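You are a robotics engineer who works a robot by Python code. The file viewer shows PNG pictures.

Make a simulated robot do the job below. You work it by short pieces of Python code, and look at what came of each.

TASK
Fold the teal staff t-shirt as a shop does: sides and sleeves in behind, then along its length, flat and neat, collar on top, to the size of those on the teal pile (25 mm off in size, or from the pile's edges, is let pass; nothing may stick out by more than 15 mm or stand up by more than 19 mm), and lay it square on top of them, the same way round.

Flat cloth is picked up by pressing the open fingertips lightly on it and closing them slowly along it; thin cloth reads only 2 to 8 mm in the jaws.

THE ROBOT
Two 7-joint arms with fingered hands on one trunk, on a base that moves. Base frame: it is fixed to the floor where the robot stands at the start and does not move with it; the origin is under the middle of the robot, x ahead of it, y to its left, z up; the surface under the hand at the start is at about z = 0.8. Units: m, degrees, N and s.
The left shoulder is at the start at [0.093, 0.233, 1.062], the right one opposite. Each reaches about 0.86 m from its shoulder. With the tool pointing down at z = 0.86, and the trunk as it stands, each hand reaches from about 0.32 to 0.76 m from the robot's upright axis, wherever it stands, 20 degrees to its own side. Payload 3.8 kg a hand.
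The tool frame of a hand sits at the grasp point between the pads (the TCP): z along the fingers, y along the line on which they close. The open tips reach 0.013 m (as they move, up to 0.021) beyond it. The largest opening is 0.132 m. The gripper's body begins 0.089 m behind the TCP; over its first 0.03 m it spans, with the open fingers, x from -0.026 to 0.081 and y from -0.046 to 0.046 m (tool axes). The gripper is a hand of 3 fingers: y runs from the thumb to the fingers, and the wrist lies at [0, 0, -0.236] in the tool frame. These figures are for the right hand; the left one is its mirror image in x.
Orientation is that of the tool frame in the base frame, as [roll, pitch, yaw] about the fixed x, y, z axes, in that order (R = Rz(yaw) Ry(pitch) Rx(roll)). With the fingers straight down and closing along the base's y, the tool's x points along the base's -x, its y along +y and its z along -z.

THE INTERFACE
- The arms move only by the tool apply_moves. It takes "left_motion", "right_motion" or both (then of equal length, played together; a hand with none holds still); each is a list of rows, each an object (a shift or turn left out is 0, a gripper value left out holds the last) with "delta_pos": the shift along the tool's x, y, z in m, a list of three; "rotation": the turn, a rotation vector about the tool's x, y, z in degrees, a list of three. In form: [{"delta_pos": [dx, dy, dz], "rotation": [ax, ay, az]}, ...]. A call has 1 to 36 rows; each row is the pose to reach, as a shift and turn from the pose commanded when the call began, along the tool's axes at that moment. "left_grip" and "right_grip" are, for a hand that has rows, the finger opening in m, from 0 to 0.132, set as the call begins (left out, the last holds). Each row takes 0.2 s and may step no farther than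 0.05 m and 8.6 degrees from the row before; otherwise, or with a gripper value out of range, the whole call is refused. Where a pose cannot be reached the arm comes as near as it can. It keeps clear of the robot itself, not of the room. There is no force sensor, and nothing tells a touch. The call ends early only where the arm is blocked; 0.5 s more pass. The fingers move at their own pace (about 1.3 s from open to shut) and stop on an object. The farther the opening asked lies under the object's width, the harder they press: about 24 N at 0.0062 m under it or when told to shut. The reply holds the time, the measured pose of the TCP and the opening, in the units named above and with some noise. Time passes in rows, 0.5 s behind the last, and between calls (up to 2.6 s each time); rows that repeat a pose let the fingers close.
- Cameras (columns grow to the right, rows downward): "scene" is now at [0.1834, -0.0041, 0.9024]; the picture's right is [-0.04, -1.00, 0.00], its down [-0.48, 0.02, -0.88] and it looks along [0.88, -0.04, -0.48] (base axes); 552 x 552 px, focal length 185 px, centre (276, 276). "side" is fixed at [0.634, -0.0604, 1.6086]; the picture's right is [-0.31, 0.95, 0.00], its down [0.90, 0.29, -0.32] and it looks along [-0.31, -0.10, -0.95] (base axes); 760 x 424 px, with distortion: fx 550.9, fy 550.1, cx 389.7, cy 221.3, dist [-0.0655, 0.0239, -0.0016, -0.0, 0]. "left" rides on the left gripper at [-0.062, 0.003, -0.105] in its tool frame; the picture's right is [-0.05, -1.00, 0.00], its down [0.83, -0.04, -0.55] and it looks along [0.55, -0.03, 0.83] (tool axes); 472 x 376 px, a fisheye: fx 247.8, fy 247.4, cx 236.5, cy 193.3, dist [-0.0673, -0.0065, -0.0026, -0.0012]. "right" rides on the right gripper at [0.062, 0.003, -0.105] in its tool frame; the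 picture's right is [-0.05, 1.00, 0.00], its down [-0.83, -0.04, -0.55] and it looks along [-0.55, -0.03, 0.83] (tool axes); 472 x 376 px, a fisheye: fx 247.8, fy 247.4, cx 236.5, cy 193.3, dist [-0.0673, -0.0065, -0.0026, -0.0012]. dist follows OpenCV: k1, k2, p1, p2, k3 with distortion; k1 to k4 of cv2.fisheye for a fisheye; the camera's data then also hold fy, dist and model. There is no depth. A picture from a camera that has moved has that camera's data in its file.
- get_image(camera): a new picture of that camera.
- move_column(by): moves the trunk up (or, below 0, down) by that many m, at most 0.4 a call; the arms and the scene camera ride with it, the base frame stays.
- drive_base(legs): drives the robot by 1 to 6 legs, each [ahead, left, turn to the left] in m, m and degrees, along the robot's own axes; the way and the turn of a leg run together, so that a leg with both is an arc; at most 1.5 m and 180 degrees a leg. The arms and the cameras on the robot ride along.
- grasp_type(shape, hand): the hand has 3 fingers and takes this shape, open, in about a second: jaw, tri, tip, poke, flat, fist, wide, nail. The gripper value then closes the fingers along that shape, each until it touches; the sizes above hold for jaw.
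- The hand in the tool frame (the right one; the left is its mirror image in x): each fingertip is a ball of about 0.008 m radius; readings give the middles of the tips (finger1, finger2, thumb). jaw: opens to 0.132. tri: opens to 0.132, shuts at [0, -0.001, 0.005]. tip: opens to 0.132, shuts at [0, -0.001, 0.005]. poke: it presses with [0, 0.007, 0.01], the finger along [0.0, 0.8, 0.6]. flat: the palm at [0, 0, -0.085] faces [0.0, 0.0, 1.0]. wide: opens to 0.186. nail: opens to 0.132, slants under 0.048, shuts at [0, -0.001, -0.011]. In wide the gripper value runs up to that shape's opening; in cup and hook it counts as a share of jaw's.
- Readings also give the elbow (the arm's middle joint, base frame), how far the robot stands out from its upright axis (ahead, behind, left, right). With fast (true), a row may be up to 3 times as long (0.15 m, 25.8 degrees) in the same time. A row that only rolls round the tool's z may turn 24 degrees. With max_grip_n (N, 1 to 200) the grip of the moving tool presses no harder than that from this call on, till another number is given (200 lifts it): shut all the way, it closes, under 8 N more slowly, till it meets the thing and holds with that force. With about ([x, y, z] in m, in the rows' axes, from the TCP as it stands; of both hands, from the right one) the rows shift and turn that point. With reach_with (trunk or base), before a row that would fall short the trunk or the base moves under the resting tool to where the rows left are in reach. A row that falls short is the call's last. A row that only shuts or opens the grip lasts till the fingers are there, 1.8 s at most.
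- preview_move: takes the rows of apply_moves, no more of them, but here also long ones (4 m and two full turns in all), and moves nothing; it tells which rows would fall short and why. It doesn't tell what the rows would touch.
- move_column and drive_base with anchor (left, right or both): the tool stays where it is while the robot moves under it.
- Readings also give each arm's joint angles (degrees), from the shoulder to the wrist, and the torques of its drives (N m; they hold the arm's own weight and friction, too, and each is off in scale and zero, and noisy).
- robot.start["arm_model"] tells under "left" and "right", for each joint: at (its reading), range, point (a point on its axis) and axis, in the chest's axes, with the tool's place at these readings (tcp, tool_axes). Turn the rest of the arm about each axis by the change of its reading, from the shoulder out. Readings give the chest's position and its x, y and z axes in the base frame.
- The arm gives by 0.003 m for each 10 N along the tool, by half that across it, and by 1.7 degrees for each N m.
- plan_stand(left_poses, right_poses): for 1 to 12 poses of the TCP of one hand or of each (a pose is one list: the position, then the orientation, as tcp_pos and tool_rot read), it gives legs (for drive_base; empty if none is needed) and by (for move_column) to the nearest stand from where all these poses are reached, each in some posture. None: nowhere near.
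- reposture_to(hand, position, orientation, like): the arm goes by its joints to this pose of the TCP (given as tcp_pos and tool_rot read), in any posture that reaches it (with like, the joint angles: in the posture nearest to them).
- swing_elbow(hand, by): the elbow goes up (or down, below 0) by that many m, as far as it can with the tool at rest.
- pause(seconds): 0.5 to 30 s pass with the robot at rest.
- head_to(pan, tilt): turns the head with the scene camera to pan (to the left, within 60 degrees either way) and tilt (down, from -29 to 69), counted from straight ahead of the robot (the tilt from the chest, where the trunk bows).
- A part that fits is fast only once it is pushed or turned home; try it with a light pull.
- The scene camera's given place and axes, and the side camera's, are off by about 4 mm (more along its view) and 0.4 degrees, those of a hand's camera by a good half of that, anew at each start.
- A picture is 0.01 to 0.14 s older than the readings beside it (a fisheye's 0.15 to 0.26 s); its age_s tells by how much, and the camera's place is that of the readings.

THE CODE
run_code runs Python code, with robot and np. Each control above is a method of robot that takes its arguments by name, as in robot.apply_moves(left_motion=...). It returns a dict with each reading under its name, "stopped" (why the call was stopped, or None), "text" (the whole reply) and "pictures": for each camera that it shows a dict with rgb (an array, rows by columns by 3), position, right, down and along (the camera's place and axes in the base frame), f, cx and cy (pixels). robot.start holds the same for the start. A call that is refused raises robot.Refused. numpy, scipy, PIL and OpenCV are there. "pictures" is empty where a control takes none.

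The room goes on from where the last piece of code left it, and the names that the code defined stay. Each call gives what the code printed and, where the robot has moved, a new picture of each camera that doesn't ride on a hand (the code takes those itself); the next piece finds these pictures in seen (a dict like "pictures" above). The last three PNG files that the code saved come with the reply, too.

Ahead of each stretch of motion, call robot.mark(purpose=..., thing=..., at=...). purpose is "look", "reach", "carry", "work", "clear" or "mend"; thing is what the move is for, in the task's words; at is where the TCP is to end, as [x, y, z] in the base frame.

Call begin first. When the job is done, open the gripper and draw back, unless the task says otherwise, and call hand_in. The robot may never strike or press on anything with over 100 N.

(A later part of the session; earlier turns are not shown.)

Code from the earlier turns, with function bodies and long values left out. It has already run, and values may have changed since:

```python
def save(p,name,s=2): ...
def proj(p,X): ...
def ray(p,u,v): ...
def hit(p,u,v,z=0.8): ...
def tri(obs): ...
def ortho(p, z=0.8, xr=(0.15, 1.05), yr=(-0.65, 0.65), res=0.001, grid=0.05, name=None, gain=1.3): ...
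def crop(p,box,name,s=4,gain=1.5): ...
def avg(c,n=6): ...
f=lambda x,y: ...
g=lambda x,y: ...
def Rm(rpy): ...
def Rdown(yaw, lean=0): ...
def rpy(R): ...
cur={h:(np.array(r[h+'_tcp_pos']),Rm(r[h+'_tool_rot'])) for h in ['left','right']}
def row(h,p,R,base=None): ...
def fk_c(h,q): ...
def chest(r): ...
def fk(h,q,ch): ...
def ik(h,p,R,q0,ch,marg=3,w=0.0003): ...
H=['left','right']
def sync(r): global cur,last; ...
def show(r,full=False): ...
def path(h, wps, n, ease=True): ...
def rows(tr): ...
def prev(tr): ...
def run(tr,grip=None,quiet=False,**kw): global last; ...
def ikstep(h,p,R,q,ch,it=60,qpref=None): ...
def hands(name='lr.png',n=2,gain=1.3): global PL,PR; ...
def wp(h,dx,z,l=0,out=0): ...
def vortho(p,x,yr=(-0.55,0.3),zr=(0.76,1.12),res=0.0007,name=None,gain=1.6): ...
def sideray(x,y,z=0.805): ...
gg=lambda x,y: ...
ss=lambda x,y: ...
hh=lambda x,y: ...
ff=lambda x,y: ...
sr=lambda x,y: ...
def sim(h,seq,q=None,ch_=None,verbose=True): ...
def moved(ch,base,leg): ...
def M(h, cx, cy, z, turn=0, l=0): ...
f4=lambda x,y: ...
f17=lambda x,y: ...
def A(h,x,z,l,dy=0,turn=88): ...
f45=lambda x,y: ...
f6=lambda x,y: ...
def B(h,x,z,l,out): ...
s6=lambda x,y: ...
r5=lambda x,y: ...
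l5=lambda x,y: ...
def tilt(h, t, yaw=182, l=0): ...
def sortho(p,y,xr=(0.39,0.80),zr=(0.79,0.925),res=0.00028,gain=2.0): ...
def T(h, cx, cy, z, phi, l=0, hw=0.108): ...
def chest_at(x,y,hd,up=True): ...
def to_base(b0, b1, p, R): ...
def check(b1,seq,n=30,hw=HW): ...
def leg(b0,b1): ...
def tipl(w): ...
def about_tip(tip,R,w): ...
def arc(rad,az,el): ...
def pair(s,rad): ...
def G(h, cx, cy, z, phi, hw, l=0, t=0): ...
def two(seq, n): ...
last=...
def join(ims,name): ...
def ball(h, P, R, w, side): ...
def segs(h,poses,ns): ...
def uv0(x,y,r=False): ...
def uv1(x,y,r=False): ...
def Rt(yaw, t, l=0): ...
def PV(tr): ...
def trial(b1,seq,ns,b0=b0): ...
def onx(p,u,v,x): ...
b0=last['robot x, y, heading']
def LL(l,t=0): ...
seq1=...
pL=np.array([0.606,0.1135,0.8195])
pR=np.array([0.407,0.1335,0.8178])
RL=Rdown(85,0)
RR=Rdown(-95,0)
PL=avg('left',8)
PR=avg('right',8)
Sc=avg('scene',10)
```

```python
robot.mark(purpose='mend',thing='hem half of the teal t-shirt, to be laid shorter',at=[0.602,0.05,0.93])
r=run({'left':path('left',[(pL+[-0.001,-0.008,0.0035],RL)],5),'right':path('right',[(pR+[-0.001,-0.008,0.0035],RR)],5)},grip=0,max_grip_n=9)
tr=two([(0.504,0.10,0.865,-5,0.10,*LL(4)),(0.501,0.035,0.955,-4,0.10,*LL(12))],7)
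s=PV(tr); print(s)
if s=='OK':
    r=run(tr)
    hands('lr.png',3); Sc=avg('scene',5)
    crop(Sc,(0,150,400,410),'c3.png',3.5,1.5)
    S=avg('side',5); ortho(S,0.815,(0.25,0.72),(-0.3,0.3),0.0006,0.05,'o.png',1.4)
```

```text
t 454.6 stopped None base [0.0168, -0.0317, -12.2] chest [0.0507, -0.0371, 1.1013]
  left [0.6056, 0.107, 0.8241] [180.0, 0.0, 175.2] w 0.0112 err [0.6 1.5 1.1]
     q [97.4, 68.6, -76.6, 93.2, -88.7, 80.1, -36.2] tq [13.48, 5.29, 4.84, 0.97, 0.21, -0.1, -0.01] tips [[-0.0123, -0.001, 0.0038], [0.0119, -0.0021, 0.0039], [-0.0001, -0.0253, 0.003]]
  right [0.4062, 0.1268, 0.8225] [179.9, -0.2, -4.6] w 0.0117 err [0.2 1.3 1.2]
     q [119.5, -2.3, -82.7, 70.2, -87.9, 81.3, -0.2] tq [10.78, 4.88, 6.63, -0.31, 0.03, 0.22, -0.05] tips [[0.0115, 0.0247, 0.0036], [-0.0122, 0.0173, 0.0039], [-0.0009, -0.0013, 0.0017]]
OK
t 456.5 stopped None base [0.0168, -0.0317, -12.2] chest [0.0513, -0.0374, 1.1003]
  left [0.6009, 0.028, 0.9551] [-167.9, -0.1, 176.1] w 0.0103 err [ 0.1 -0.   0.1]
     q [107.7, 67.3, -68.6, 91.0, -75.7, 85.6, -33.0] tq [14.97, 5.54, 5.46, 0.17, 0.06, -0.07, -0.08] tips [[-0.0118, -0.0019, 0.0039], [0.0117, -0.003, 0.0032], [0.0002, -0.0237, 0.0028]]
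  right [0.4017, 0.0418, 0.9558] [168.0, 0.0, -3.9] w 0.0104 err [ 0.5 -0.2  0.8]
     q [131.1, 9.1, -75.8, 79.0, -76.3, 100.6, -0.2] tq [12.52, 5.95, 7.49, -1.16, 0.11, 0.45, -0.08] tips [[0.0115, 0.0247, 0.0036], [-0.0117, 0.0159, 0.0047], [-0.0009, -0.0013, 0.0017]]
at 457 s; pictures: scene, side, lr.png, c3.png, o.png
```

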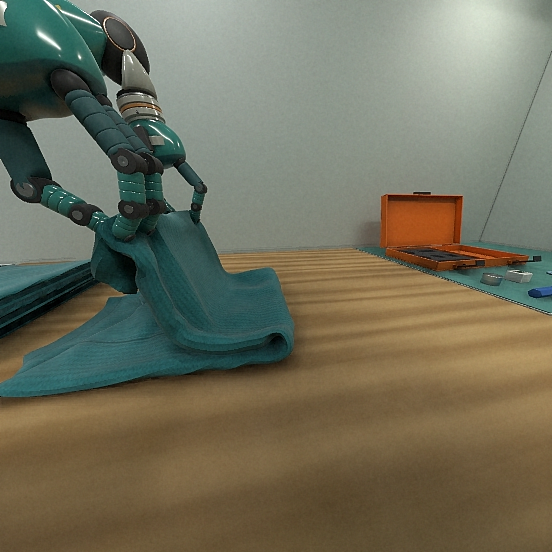

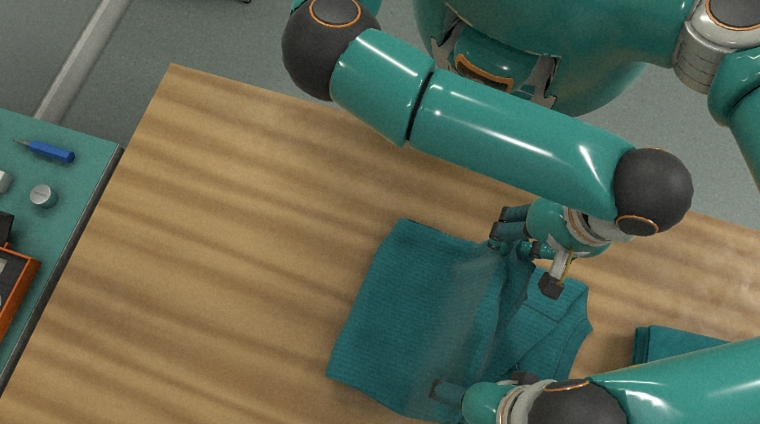

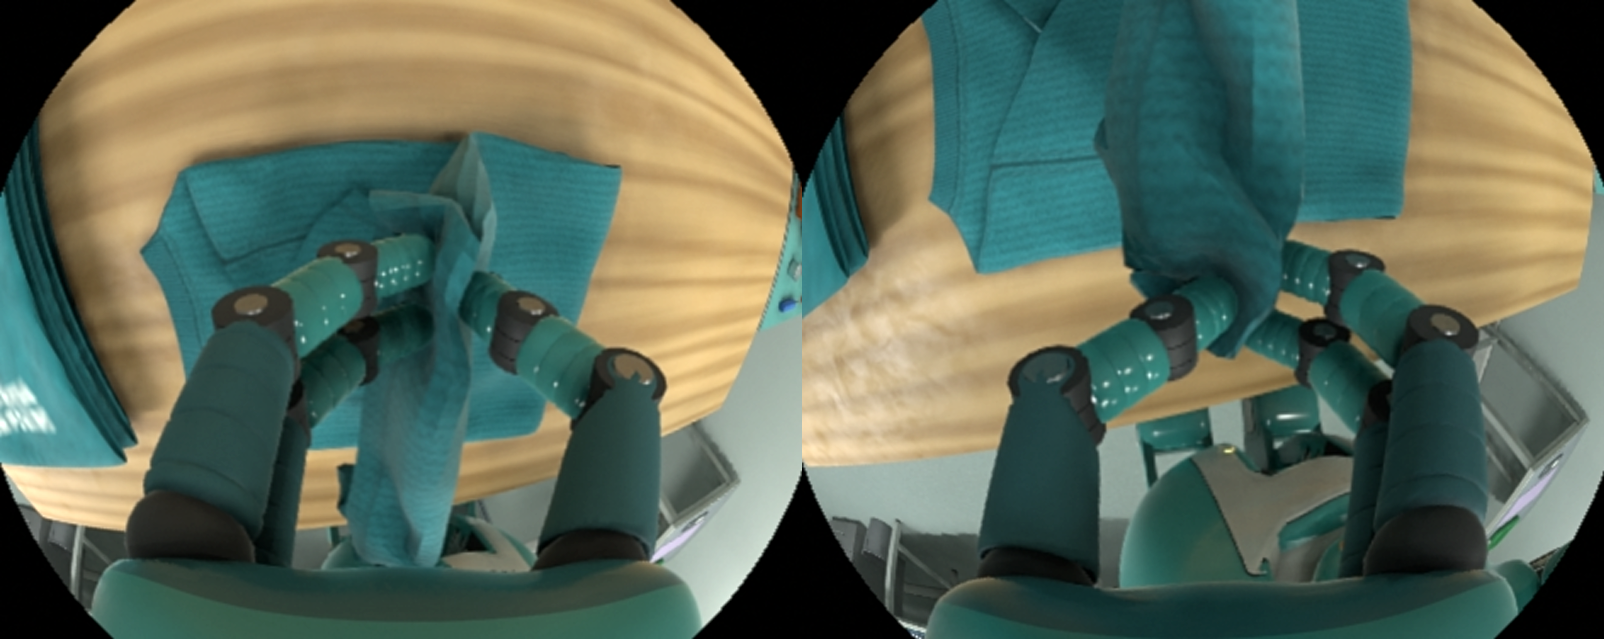

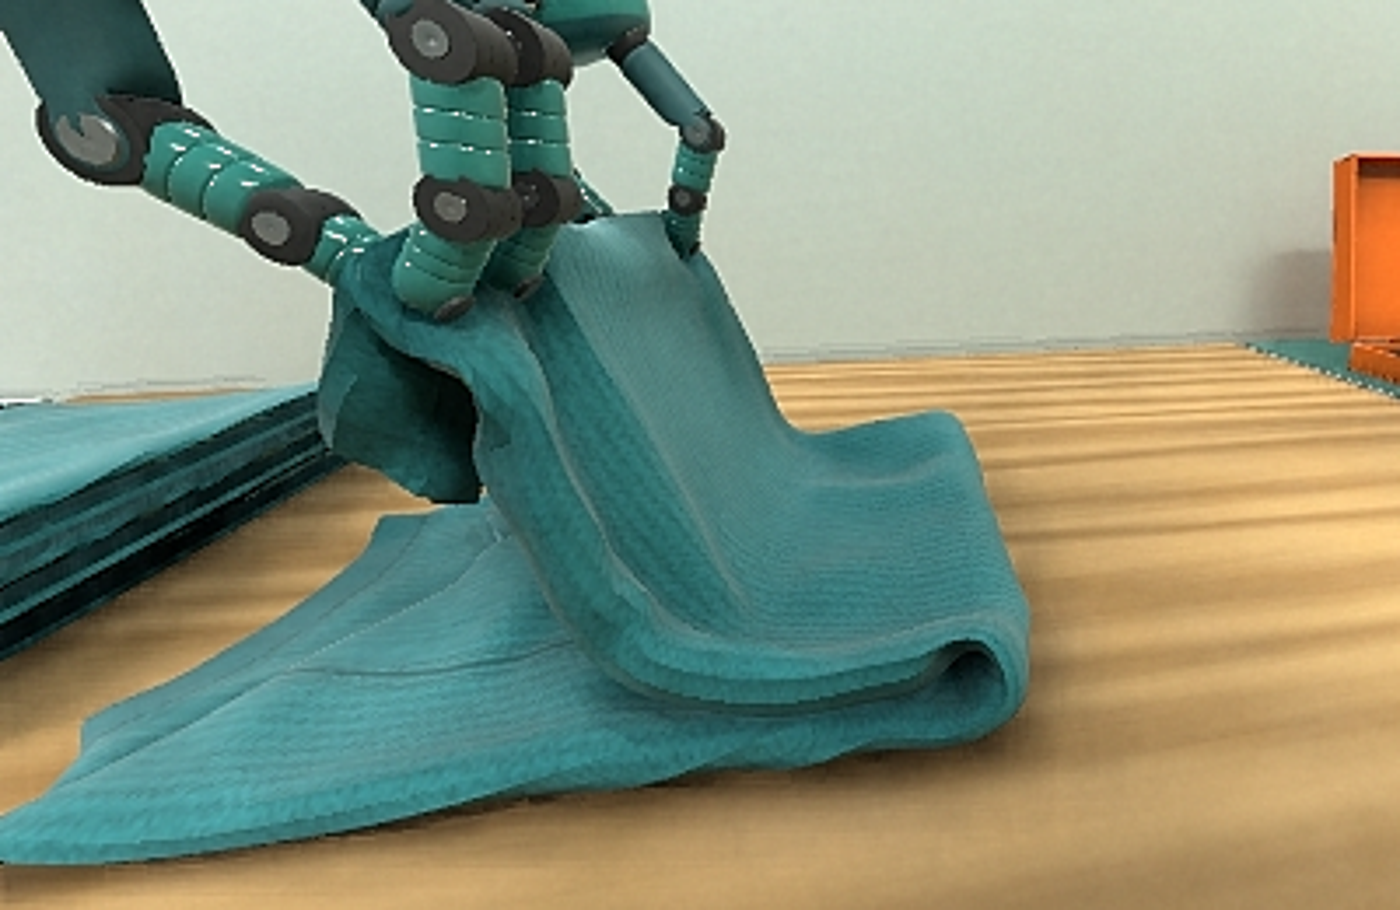

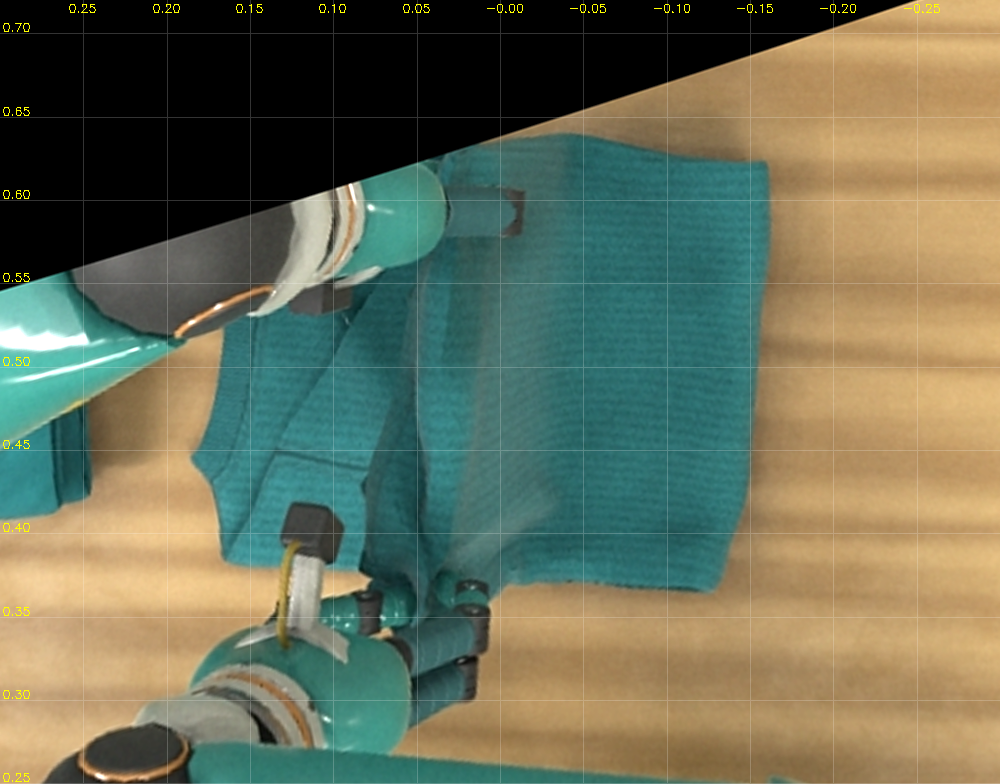

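```python
robot.mark(purpose='mend',thing='hem half of the teal t-shirt, to be laid shorter',at=[0.60,0.03,0.915])
tr=two([(0.497,-0.04,1.015,-4,0.097,*LL(14)),(0.493,-0.115,1.052,-4,0.093,*LL(16))],7)
s=PV(tr); print(s)
if s=='OK':
    r=run(tr)
    Sc=avg('scene',5)
    crop(Sc,(0,30,450,410),'c3.png',2.5,1.5)
    S=avg('side',5); ortho(S,0.815,(0.25,0.72),(-0.3,0.3),0.0006,0.05,'o.png',1.4)
    hands('lr.png',3)
```

```text
OK
t 458.9 stopped None base [0.0168, -0.0318, -12.2] chest [0.0513, -0.0374, 1.1006]
  left [0.585, -0.1222, 1.0524] [-163.9, 0.0, 175.9] w 0.0103 err [-0.8 -0.7  0.4]
     q [121.8, 46.8, -67.0, 73.9, -73.1, 91.0, -24.6] tq [17.01, 5.54, 5.27, -0.17, 0.04, -0.29, -0.01] tips [[-0.0118, -0.0019, 0.0039], [0.0117, -0.003, 0.0032], [0.0002, -0.0237, 0.0028]]
  right [0.4009, -0.109, 1.0527] [164.0, 0.0, -3.7] w 0.0088 err [ 0.7 -0.5  0.7]
     q [141.9, 36.0, -81.9, 97.0, -62.2, 102.8, -8.0] tq [12.39, 4.69, 6.98, -2.35, -0.08, 0.54, -0.07] tips [[0.0122, 0.0224, 0.0033], [-0.0117, 0.0159, 0.0047], [-0.0009, -0.0013, 0.0017]]
at 460 s; pictures: scene, side, c3.png, o.png, lr.png
```

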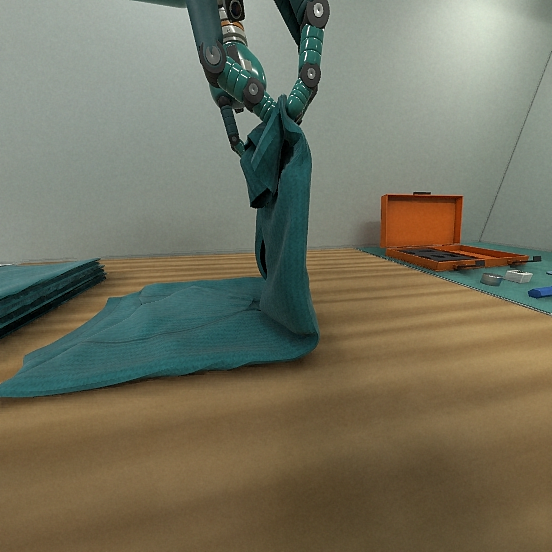

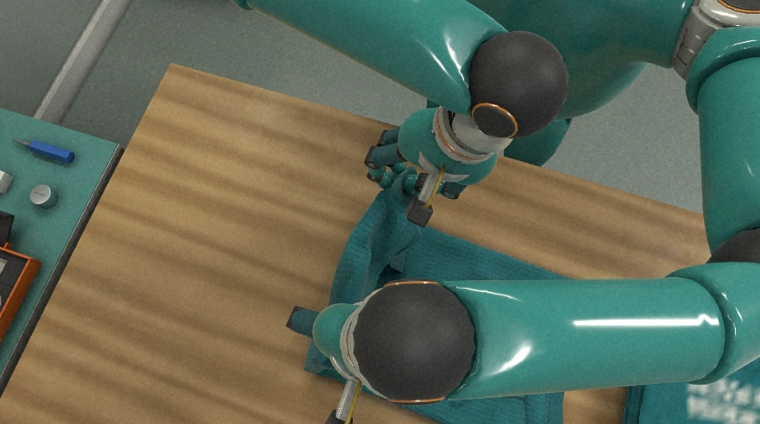

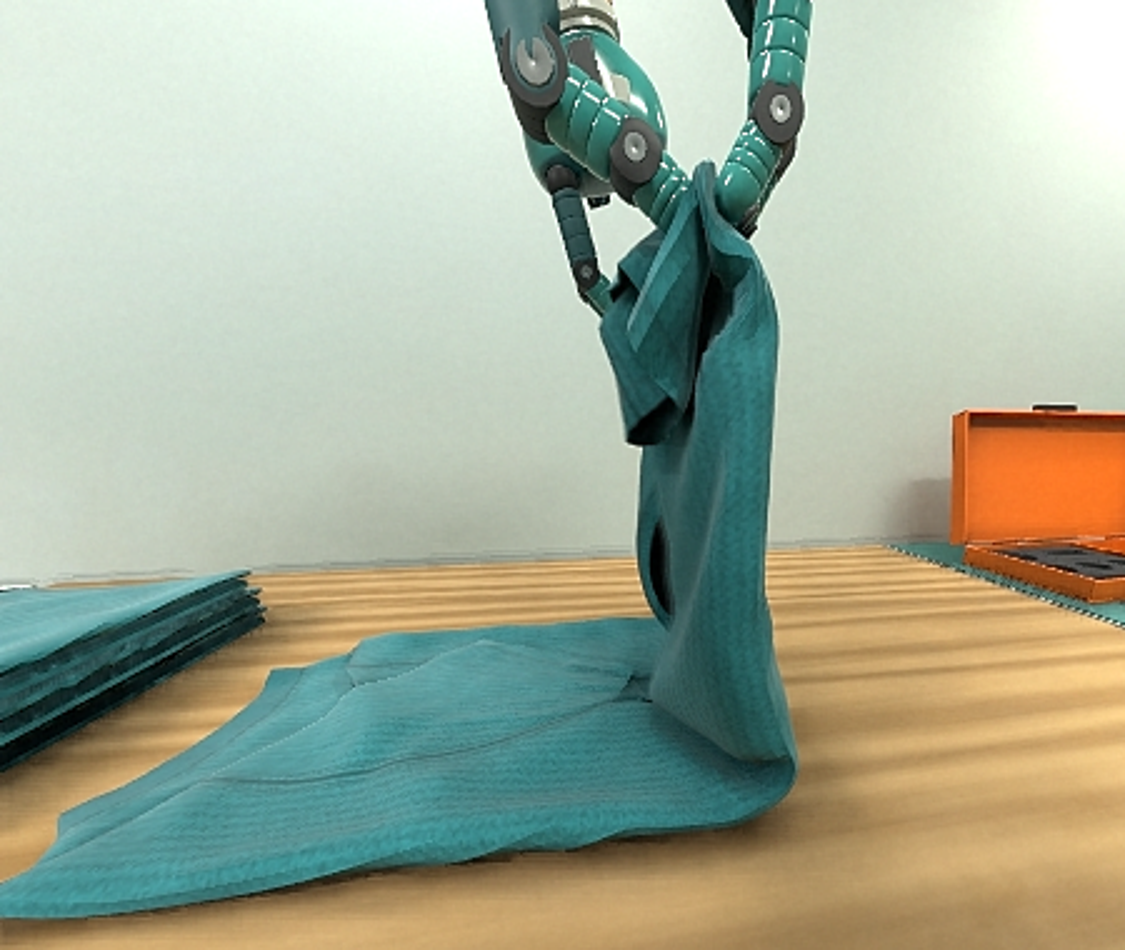

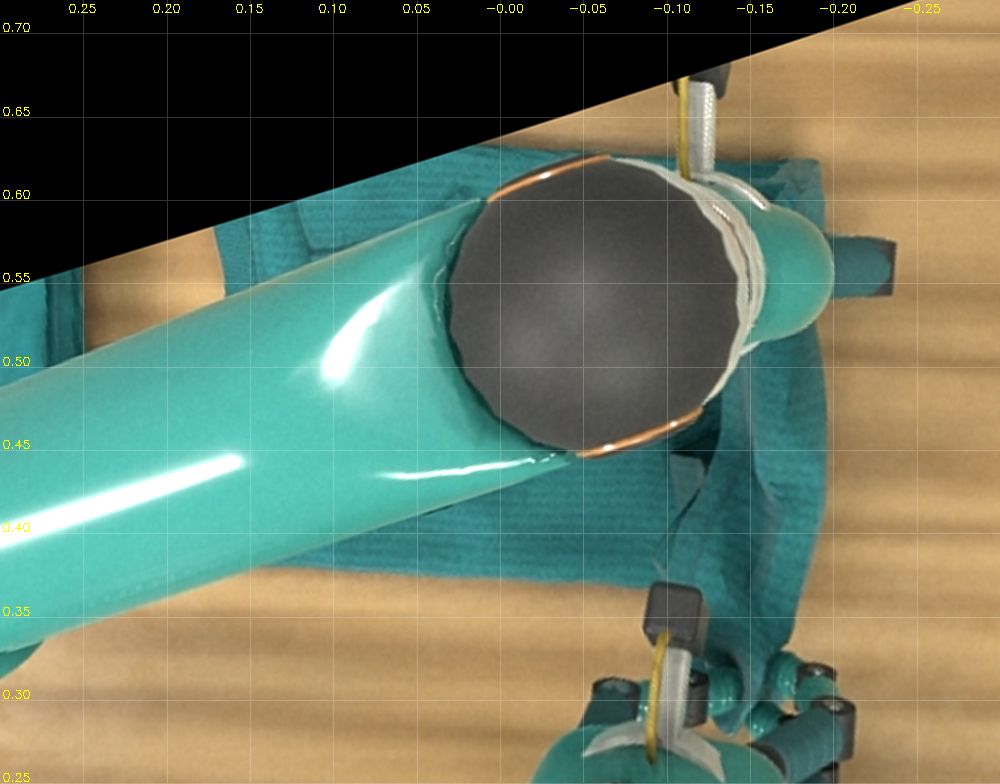

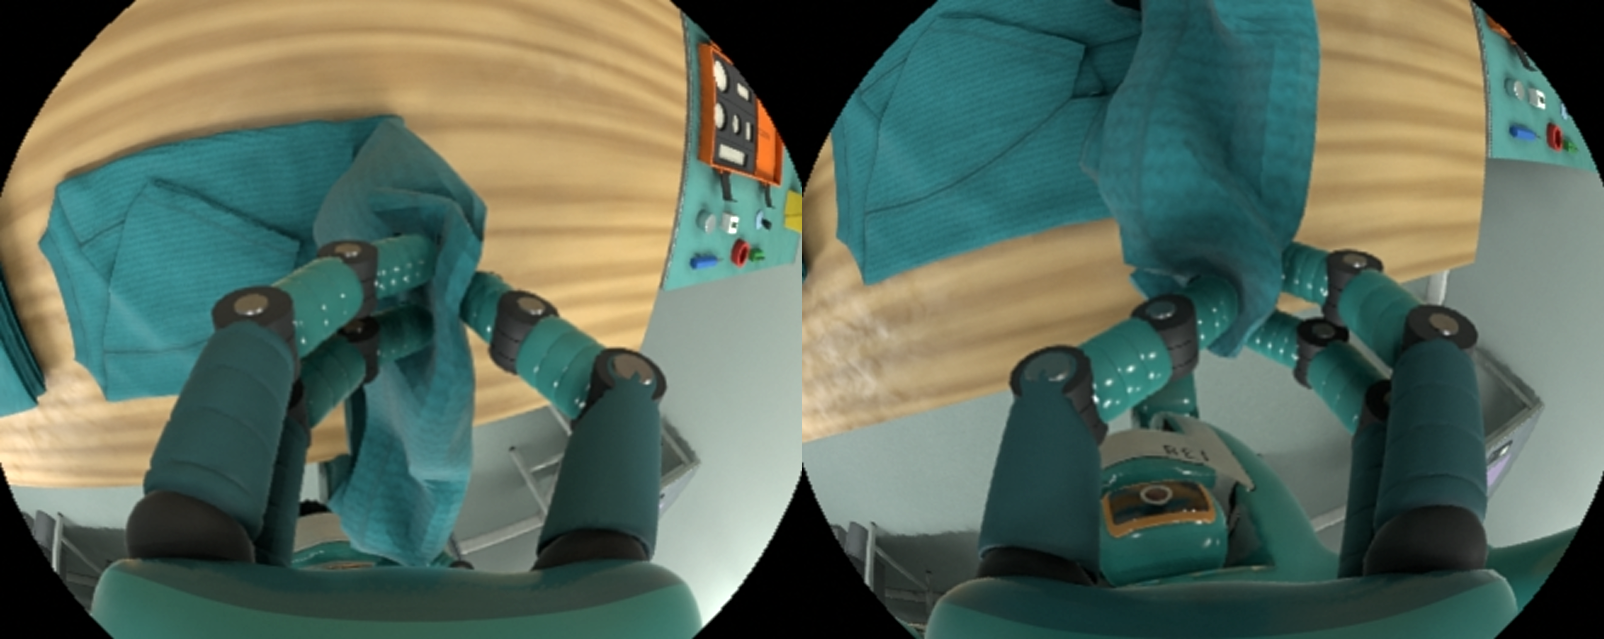

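```python
PL=avg('left',6);PR=avg('right',6)
a=ortho(PL,0.805,(0.33,0.68),(-0.1,0.23),0.0005,0.025,None,1.5)
b=ortho(PR,0.805,(0.33,0.68),(-0.1,0.23),0.0005,0.025,None,1.5)
join([a,b],'ol.png')
robot.mark(purpose='mend',thing='hem half of the teal t-shirt, to be laid shorter',at=[0.60,0.035,0.92])
tr=two([(0.496,-0.04,1.015,-4,0.093,*LL(22)),(0.499,0.01,0.965,-4,0.093,*LL(28)),(0.501,0.04,0.92,-4,0.094,*LL(32))],8)
s=PV(tr); print(s)
if s=='OK':
    r=run(tr)
    Sc=avg('scene',5)
    crop(Sc,(0,150,400,410),'c3.png',3.5,1.5)
    S=avg('side',5); ortho(S,0.815,(0.25,0.72),(-0.3,0.3),0.0006,0.05,'o.png',1.4)
```

```text
OK
t 462.1 stopped None base [0.0168, -0.0317, -12.2] chest [0.0513, -0.0373, 1.0999]
  left [0.5947, 0.0348, 0.92] [-148.0, 0.3, 175.8] w 0.0102 err [-0.1  1.4  0. ]
     q [91.2, 76.1, -60.4, 96.0, -66.3, 67.3, -44.9] tq [13.14, 6.8, 5.78, 0.53, 0.22, -0.28, -0.04] tips [[-0.0118, -0.0019, 0.0039], [0.0117, -0.003, 0.0032], [0.0002, -0.0237, 0.0028]]
  right [0.4069, 0.0464, 0.9207] [148.2, 0.0, -4.2] w 0.0088 err [-0.3 -0.2  0.7]
     q [140.6, -8.8, -95.7, 54.6, -64.8, 105.7, -11.7] tq [11.35, 8.95, 5.01, -1.96, -0.1, 0.59, 0.03] tips [[0.0122, 0.0224, 0.0033], [-0.0116, 0.0171, 0.0052], [0.0001, 0.0003, 0.0019]]
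at 463 s; pictures: scene, side, ol.png, c3.png, o.png
```

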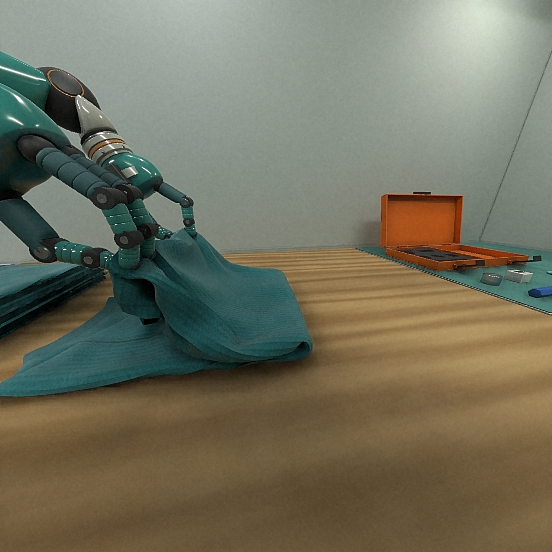

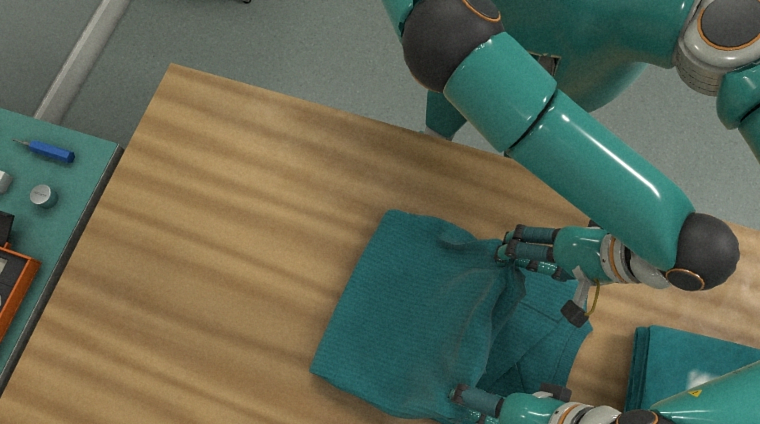

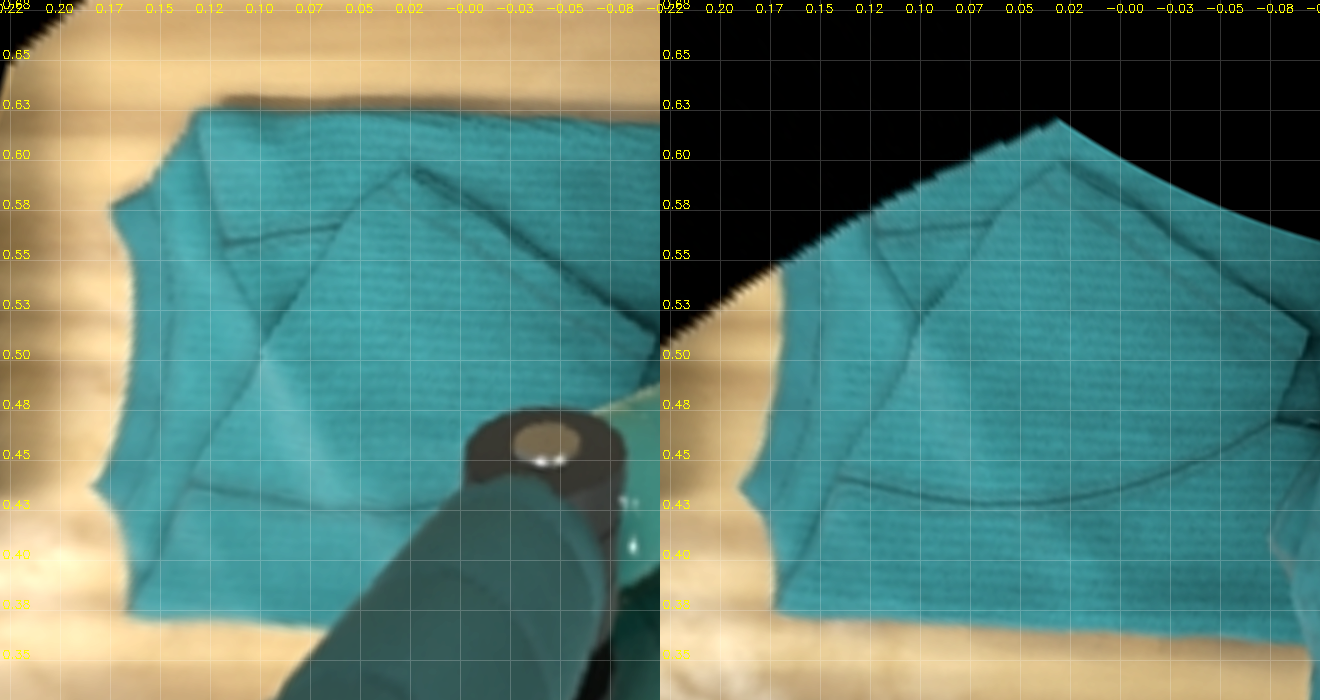

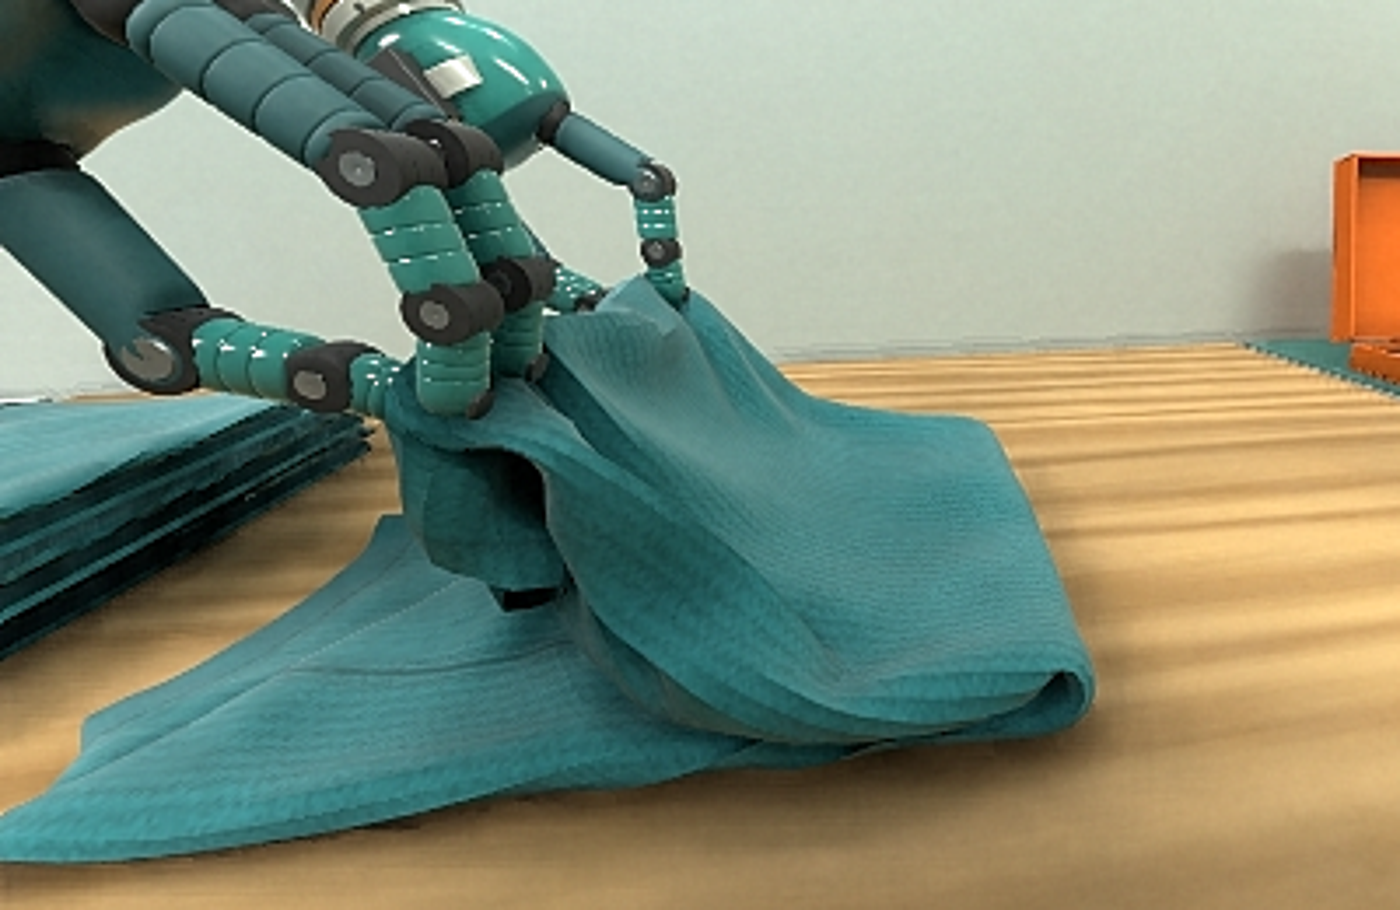

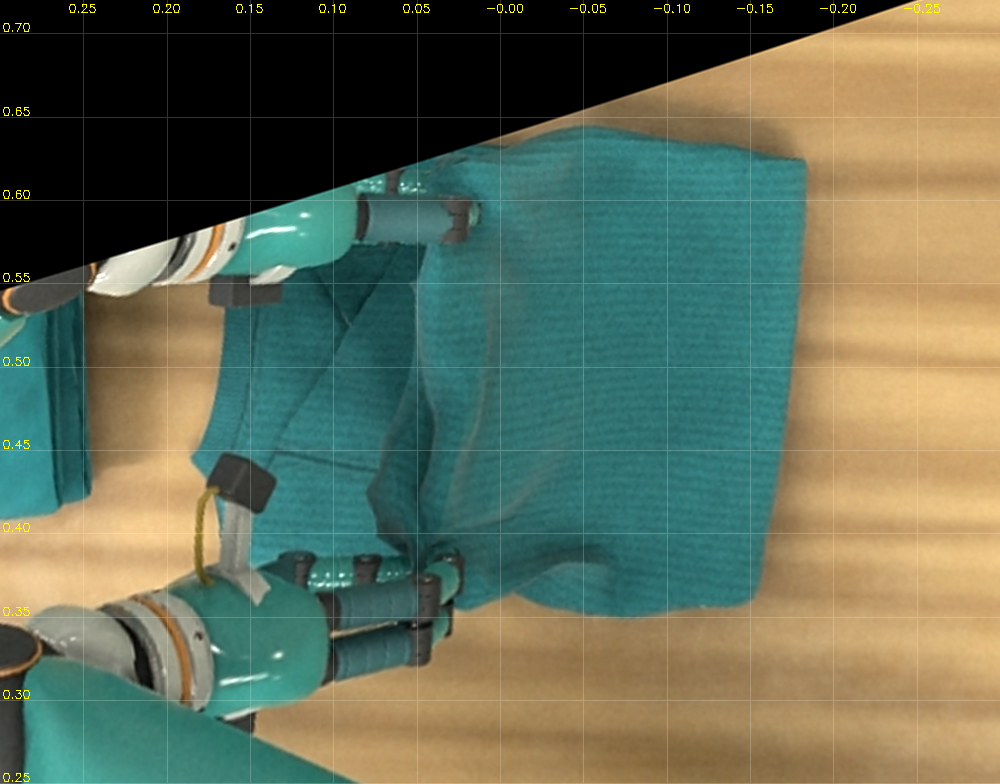

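```python
robot.mark(purpose='mend',thing='hem half of the teal t-shirt, to be laid shorter',at=[0.602,0.045,0.91])
tr=two([(0.501,0.036,0.93,-4,0.098,*LL(0)),(0.502,0.046,0.912,-4,0.101,*LL(-34))],10)
s=PV(tr); print(s)
if s=='OK':
    r=run(tr)
    Sc=avg('scene',5)
    crop(Sc,(0,150,400,410),'c3.png',3.5,1.5)
    S=avg('side',5); ortho(S,0.815,(0.25,0.72),(-0.3,0.3),0.0006,0.05,'o.png',1.4)
    hands('lr.png',3)
```

```text
OK
t 465.1 stopped None base [0.0168, -0.0318, -12.2] chest [0.0513, -0.0374, 1.1]
  left [0.6024, 0.0391, 0.9125] [145.8, 0.2, 176.1] w 0.0089 err [-0.4  0.1  0.5]
     q [123.8, 41.0, -100.1, 76.0, -84.9, 104.7, -25.2] tq [17.09, 5.85, 4.34, -1.24, -0.34, 0.58, -0.05] tips [[-0.0118, -0.0019, 0.0039], [0.0117, -0.003, 0.0032], [0.0006, -0.0233, 0.0026]]
  right [0.4016, 0.0535, 0.9124] [-145.8, 0.0, -3.8] w 0.0086 err [0.4 0.5 0.4]
     q [119.0, 36.6, -83.8, 111.9, -86.0, 45.7, 2.7] tq [12.02, 3.62, 8.95, -0.72, 0.02, -0.43, 0.01] tips [[0.0122, 0.0224, 0.0033], [-0.0118, 0.0166, 0.0049], [0.0001, 0.0003, 0.0019]]
at 466 s; pictures: scene, side, c3.png, o.png, lr.png
```

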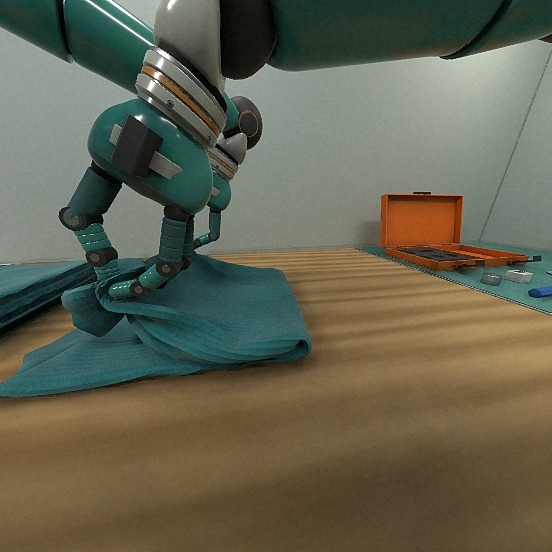

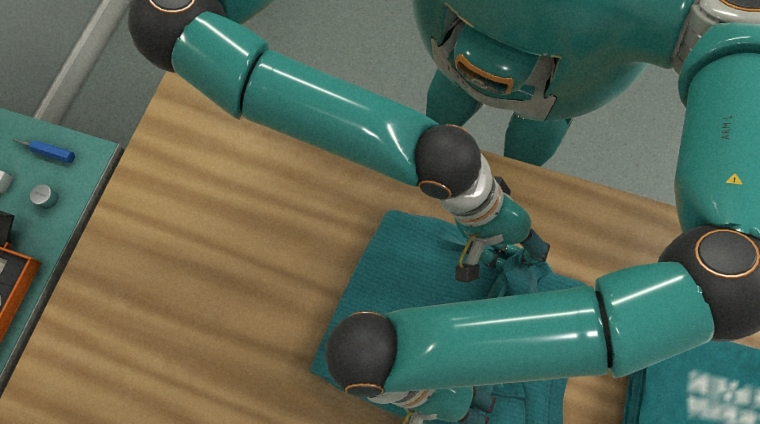

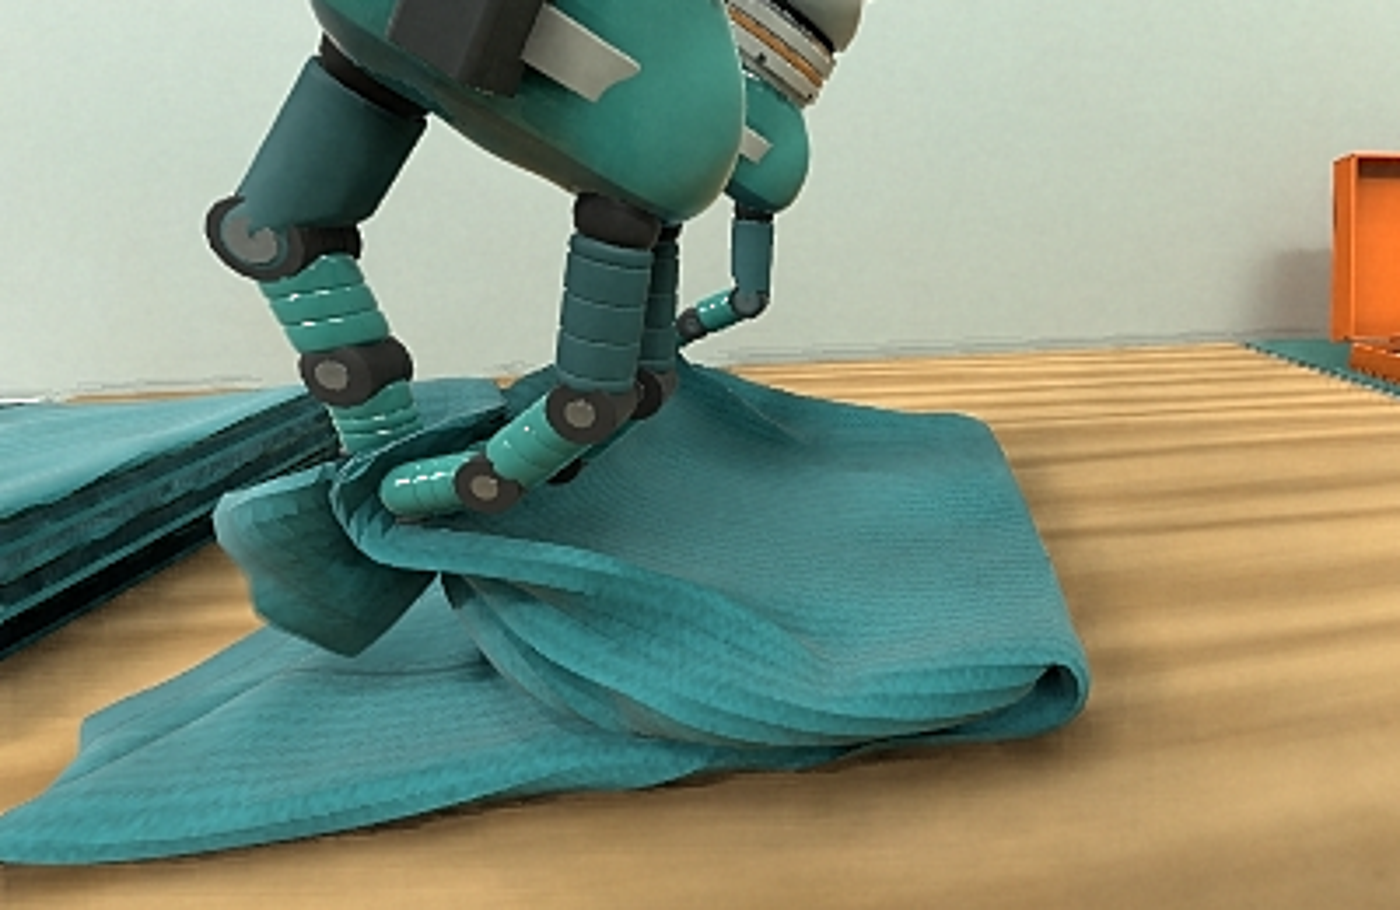

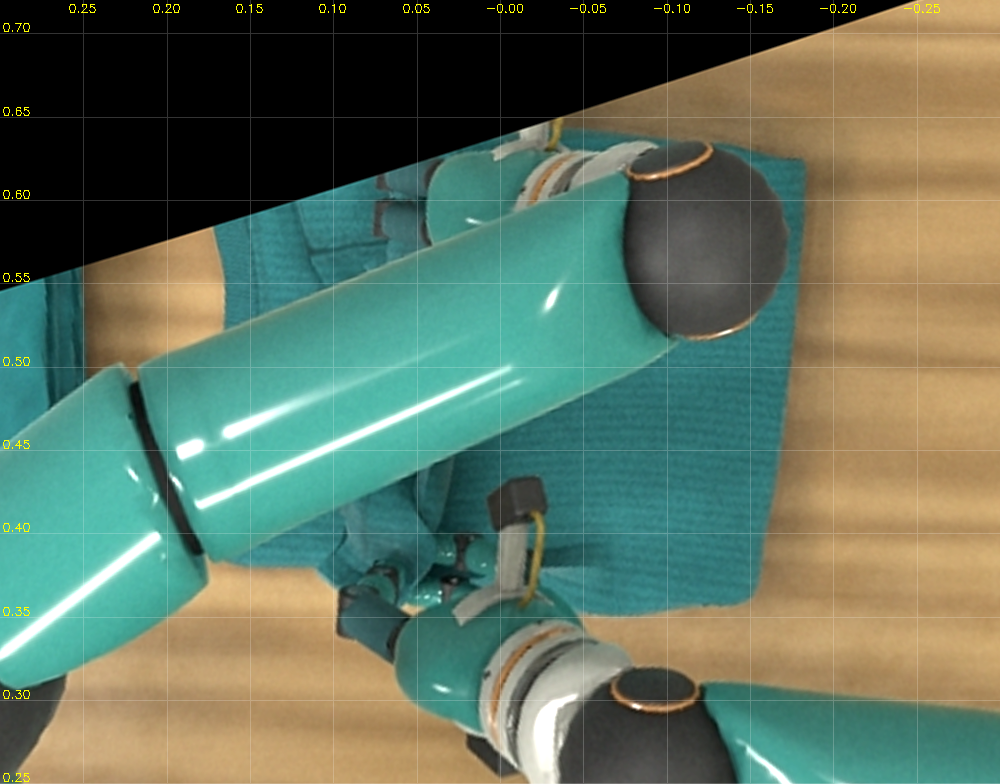

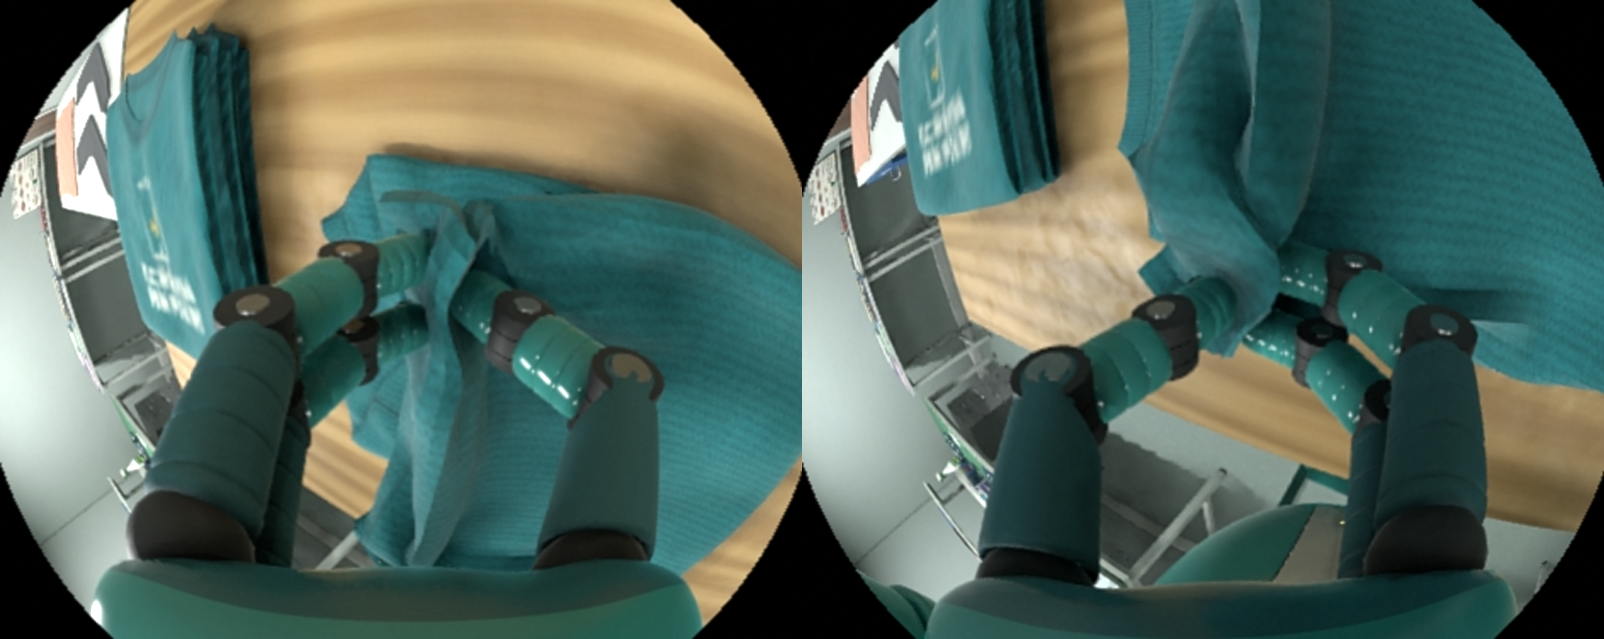

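```python
robot.mark(purpose='mend',thing='hem half of the teal t-shirt, to be laid shorter',at=[0.604,0.072,0.846])
tr=two([(0.503,0.068,0.888,-5,0.101,*LL(-34)),(0.504,0.081,0.862,-5,0.101,*LL(-34)),(0.504,0.082,0.847,-5.5,0.101,*LL(-32))],7)
s=PV(tr); print(s)
if s=='OK':
    r=run(tr)
    Sc=avg('scene',5)
    crop(Sc,(0,200,400,410),'c3.png',3.5,1.5)
    hands('lr.png',3)
    a=ortho(PL,0.815,(0.33,0.68),(-0.1,0.23),0.0005,0.025,None,1.5)
    b=ortho(PR,0.815,(0.33,0.68),(-0.1,0.23),0.0005,0.025,None,1.5)
    join([a,b],'ol.png')
```

```text
OK
t 467.8 stopped None base [0.0168, -0.0317, -12.2] chest [0.0511, -0.0372, 1.1006]
  left [0.6051, 0.0732, 0.8463] [147.9, -0.1, 174.3] w 0.0089 err [ 0.6  0.9 -0.7]
     q [119.8, 44.8, -105.6, 81.4, -87.2, 94.3, -24.9] tq [16.81, 5.24, 4.15, -0.86, -0.22, 0.51, -0.06] tips [[-0.0118, -0.0019, 0.0039], [0.0117, -0.003, 0.0032], [0.0006, -0.0233, 0.0026]]
  right [0.4037, 0.0921, 0.8475] [-147.7, -0.2, -5.6] w 0.0086 err [0.2 0.4 0.5]
     q [116.8, 26.1, -89.8, 105.0, -95.3, 42.4, 9.9] tq [12.88, 3.74, 8.94, -0.51, -0.08, -0.3, 0.01] tips [[0.0119, 0.0218, 0.0042], [-0.0118, 0.0166, 0.0049], [0.0001, 0.0003, 0.0019]]
at 468 s; pictures: scene, side, c3.png, lr.png, ol.png
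```

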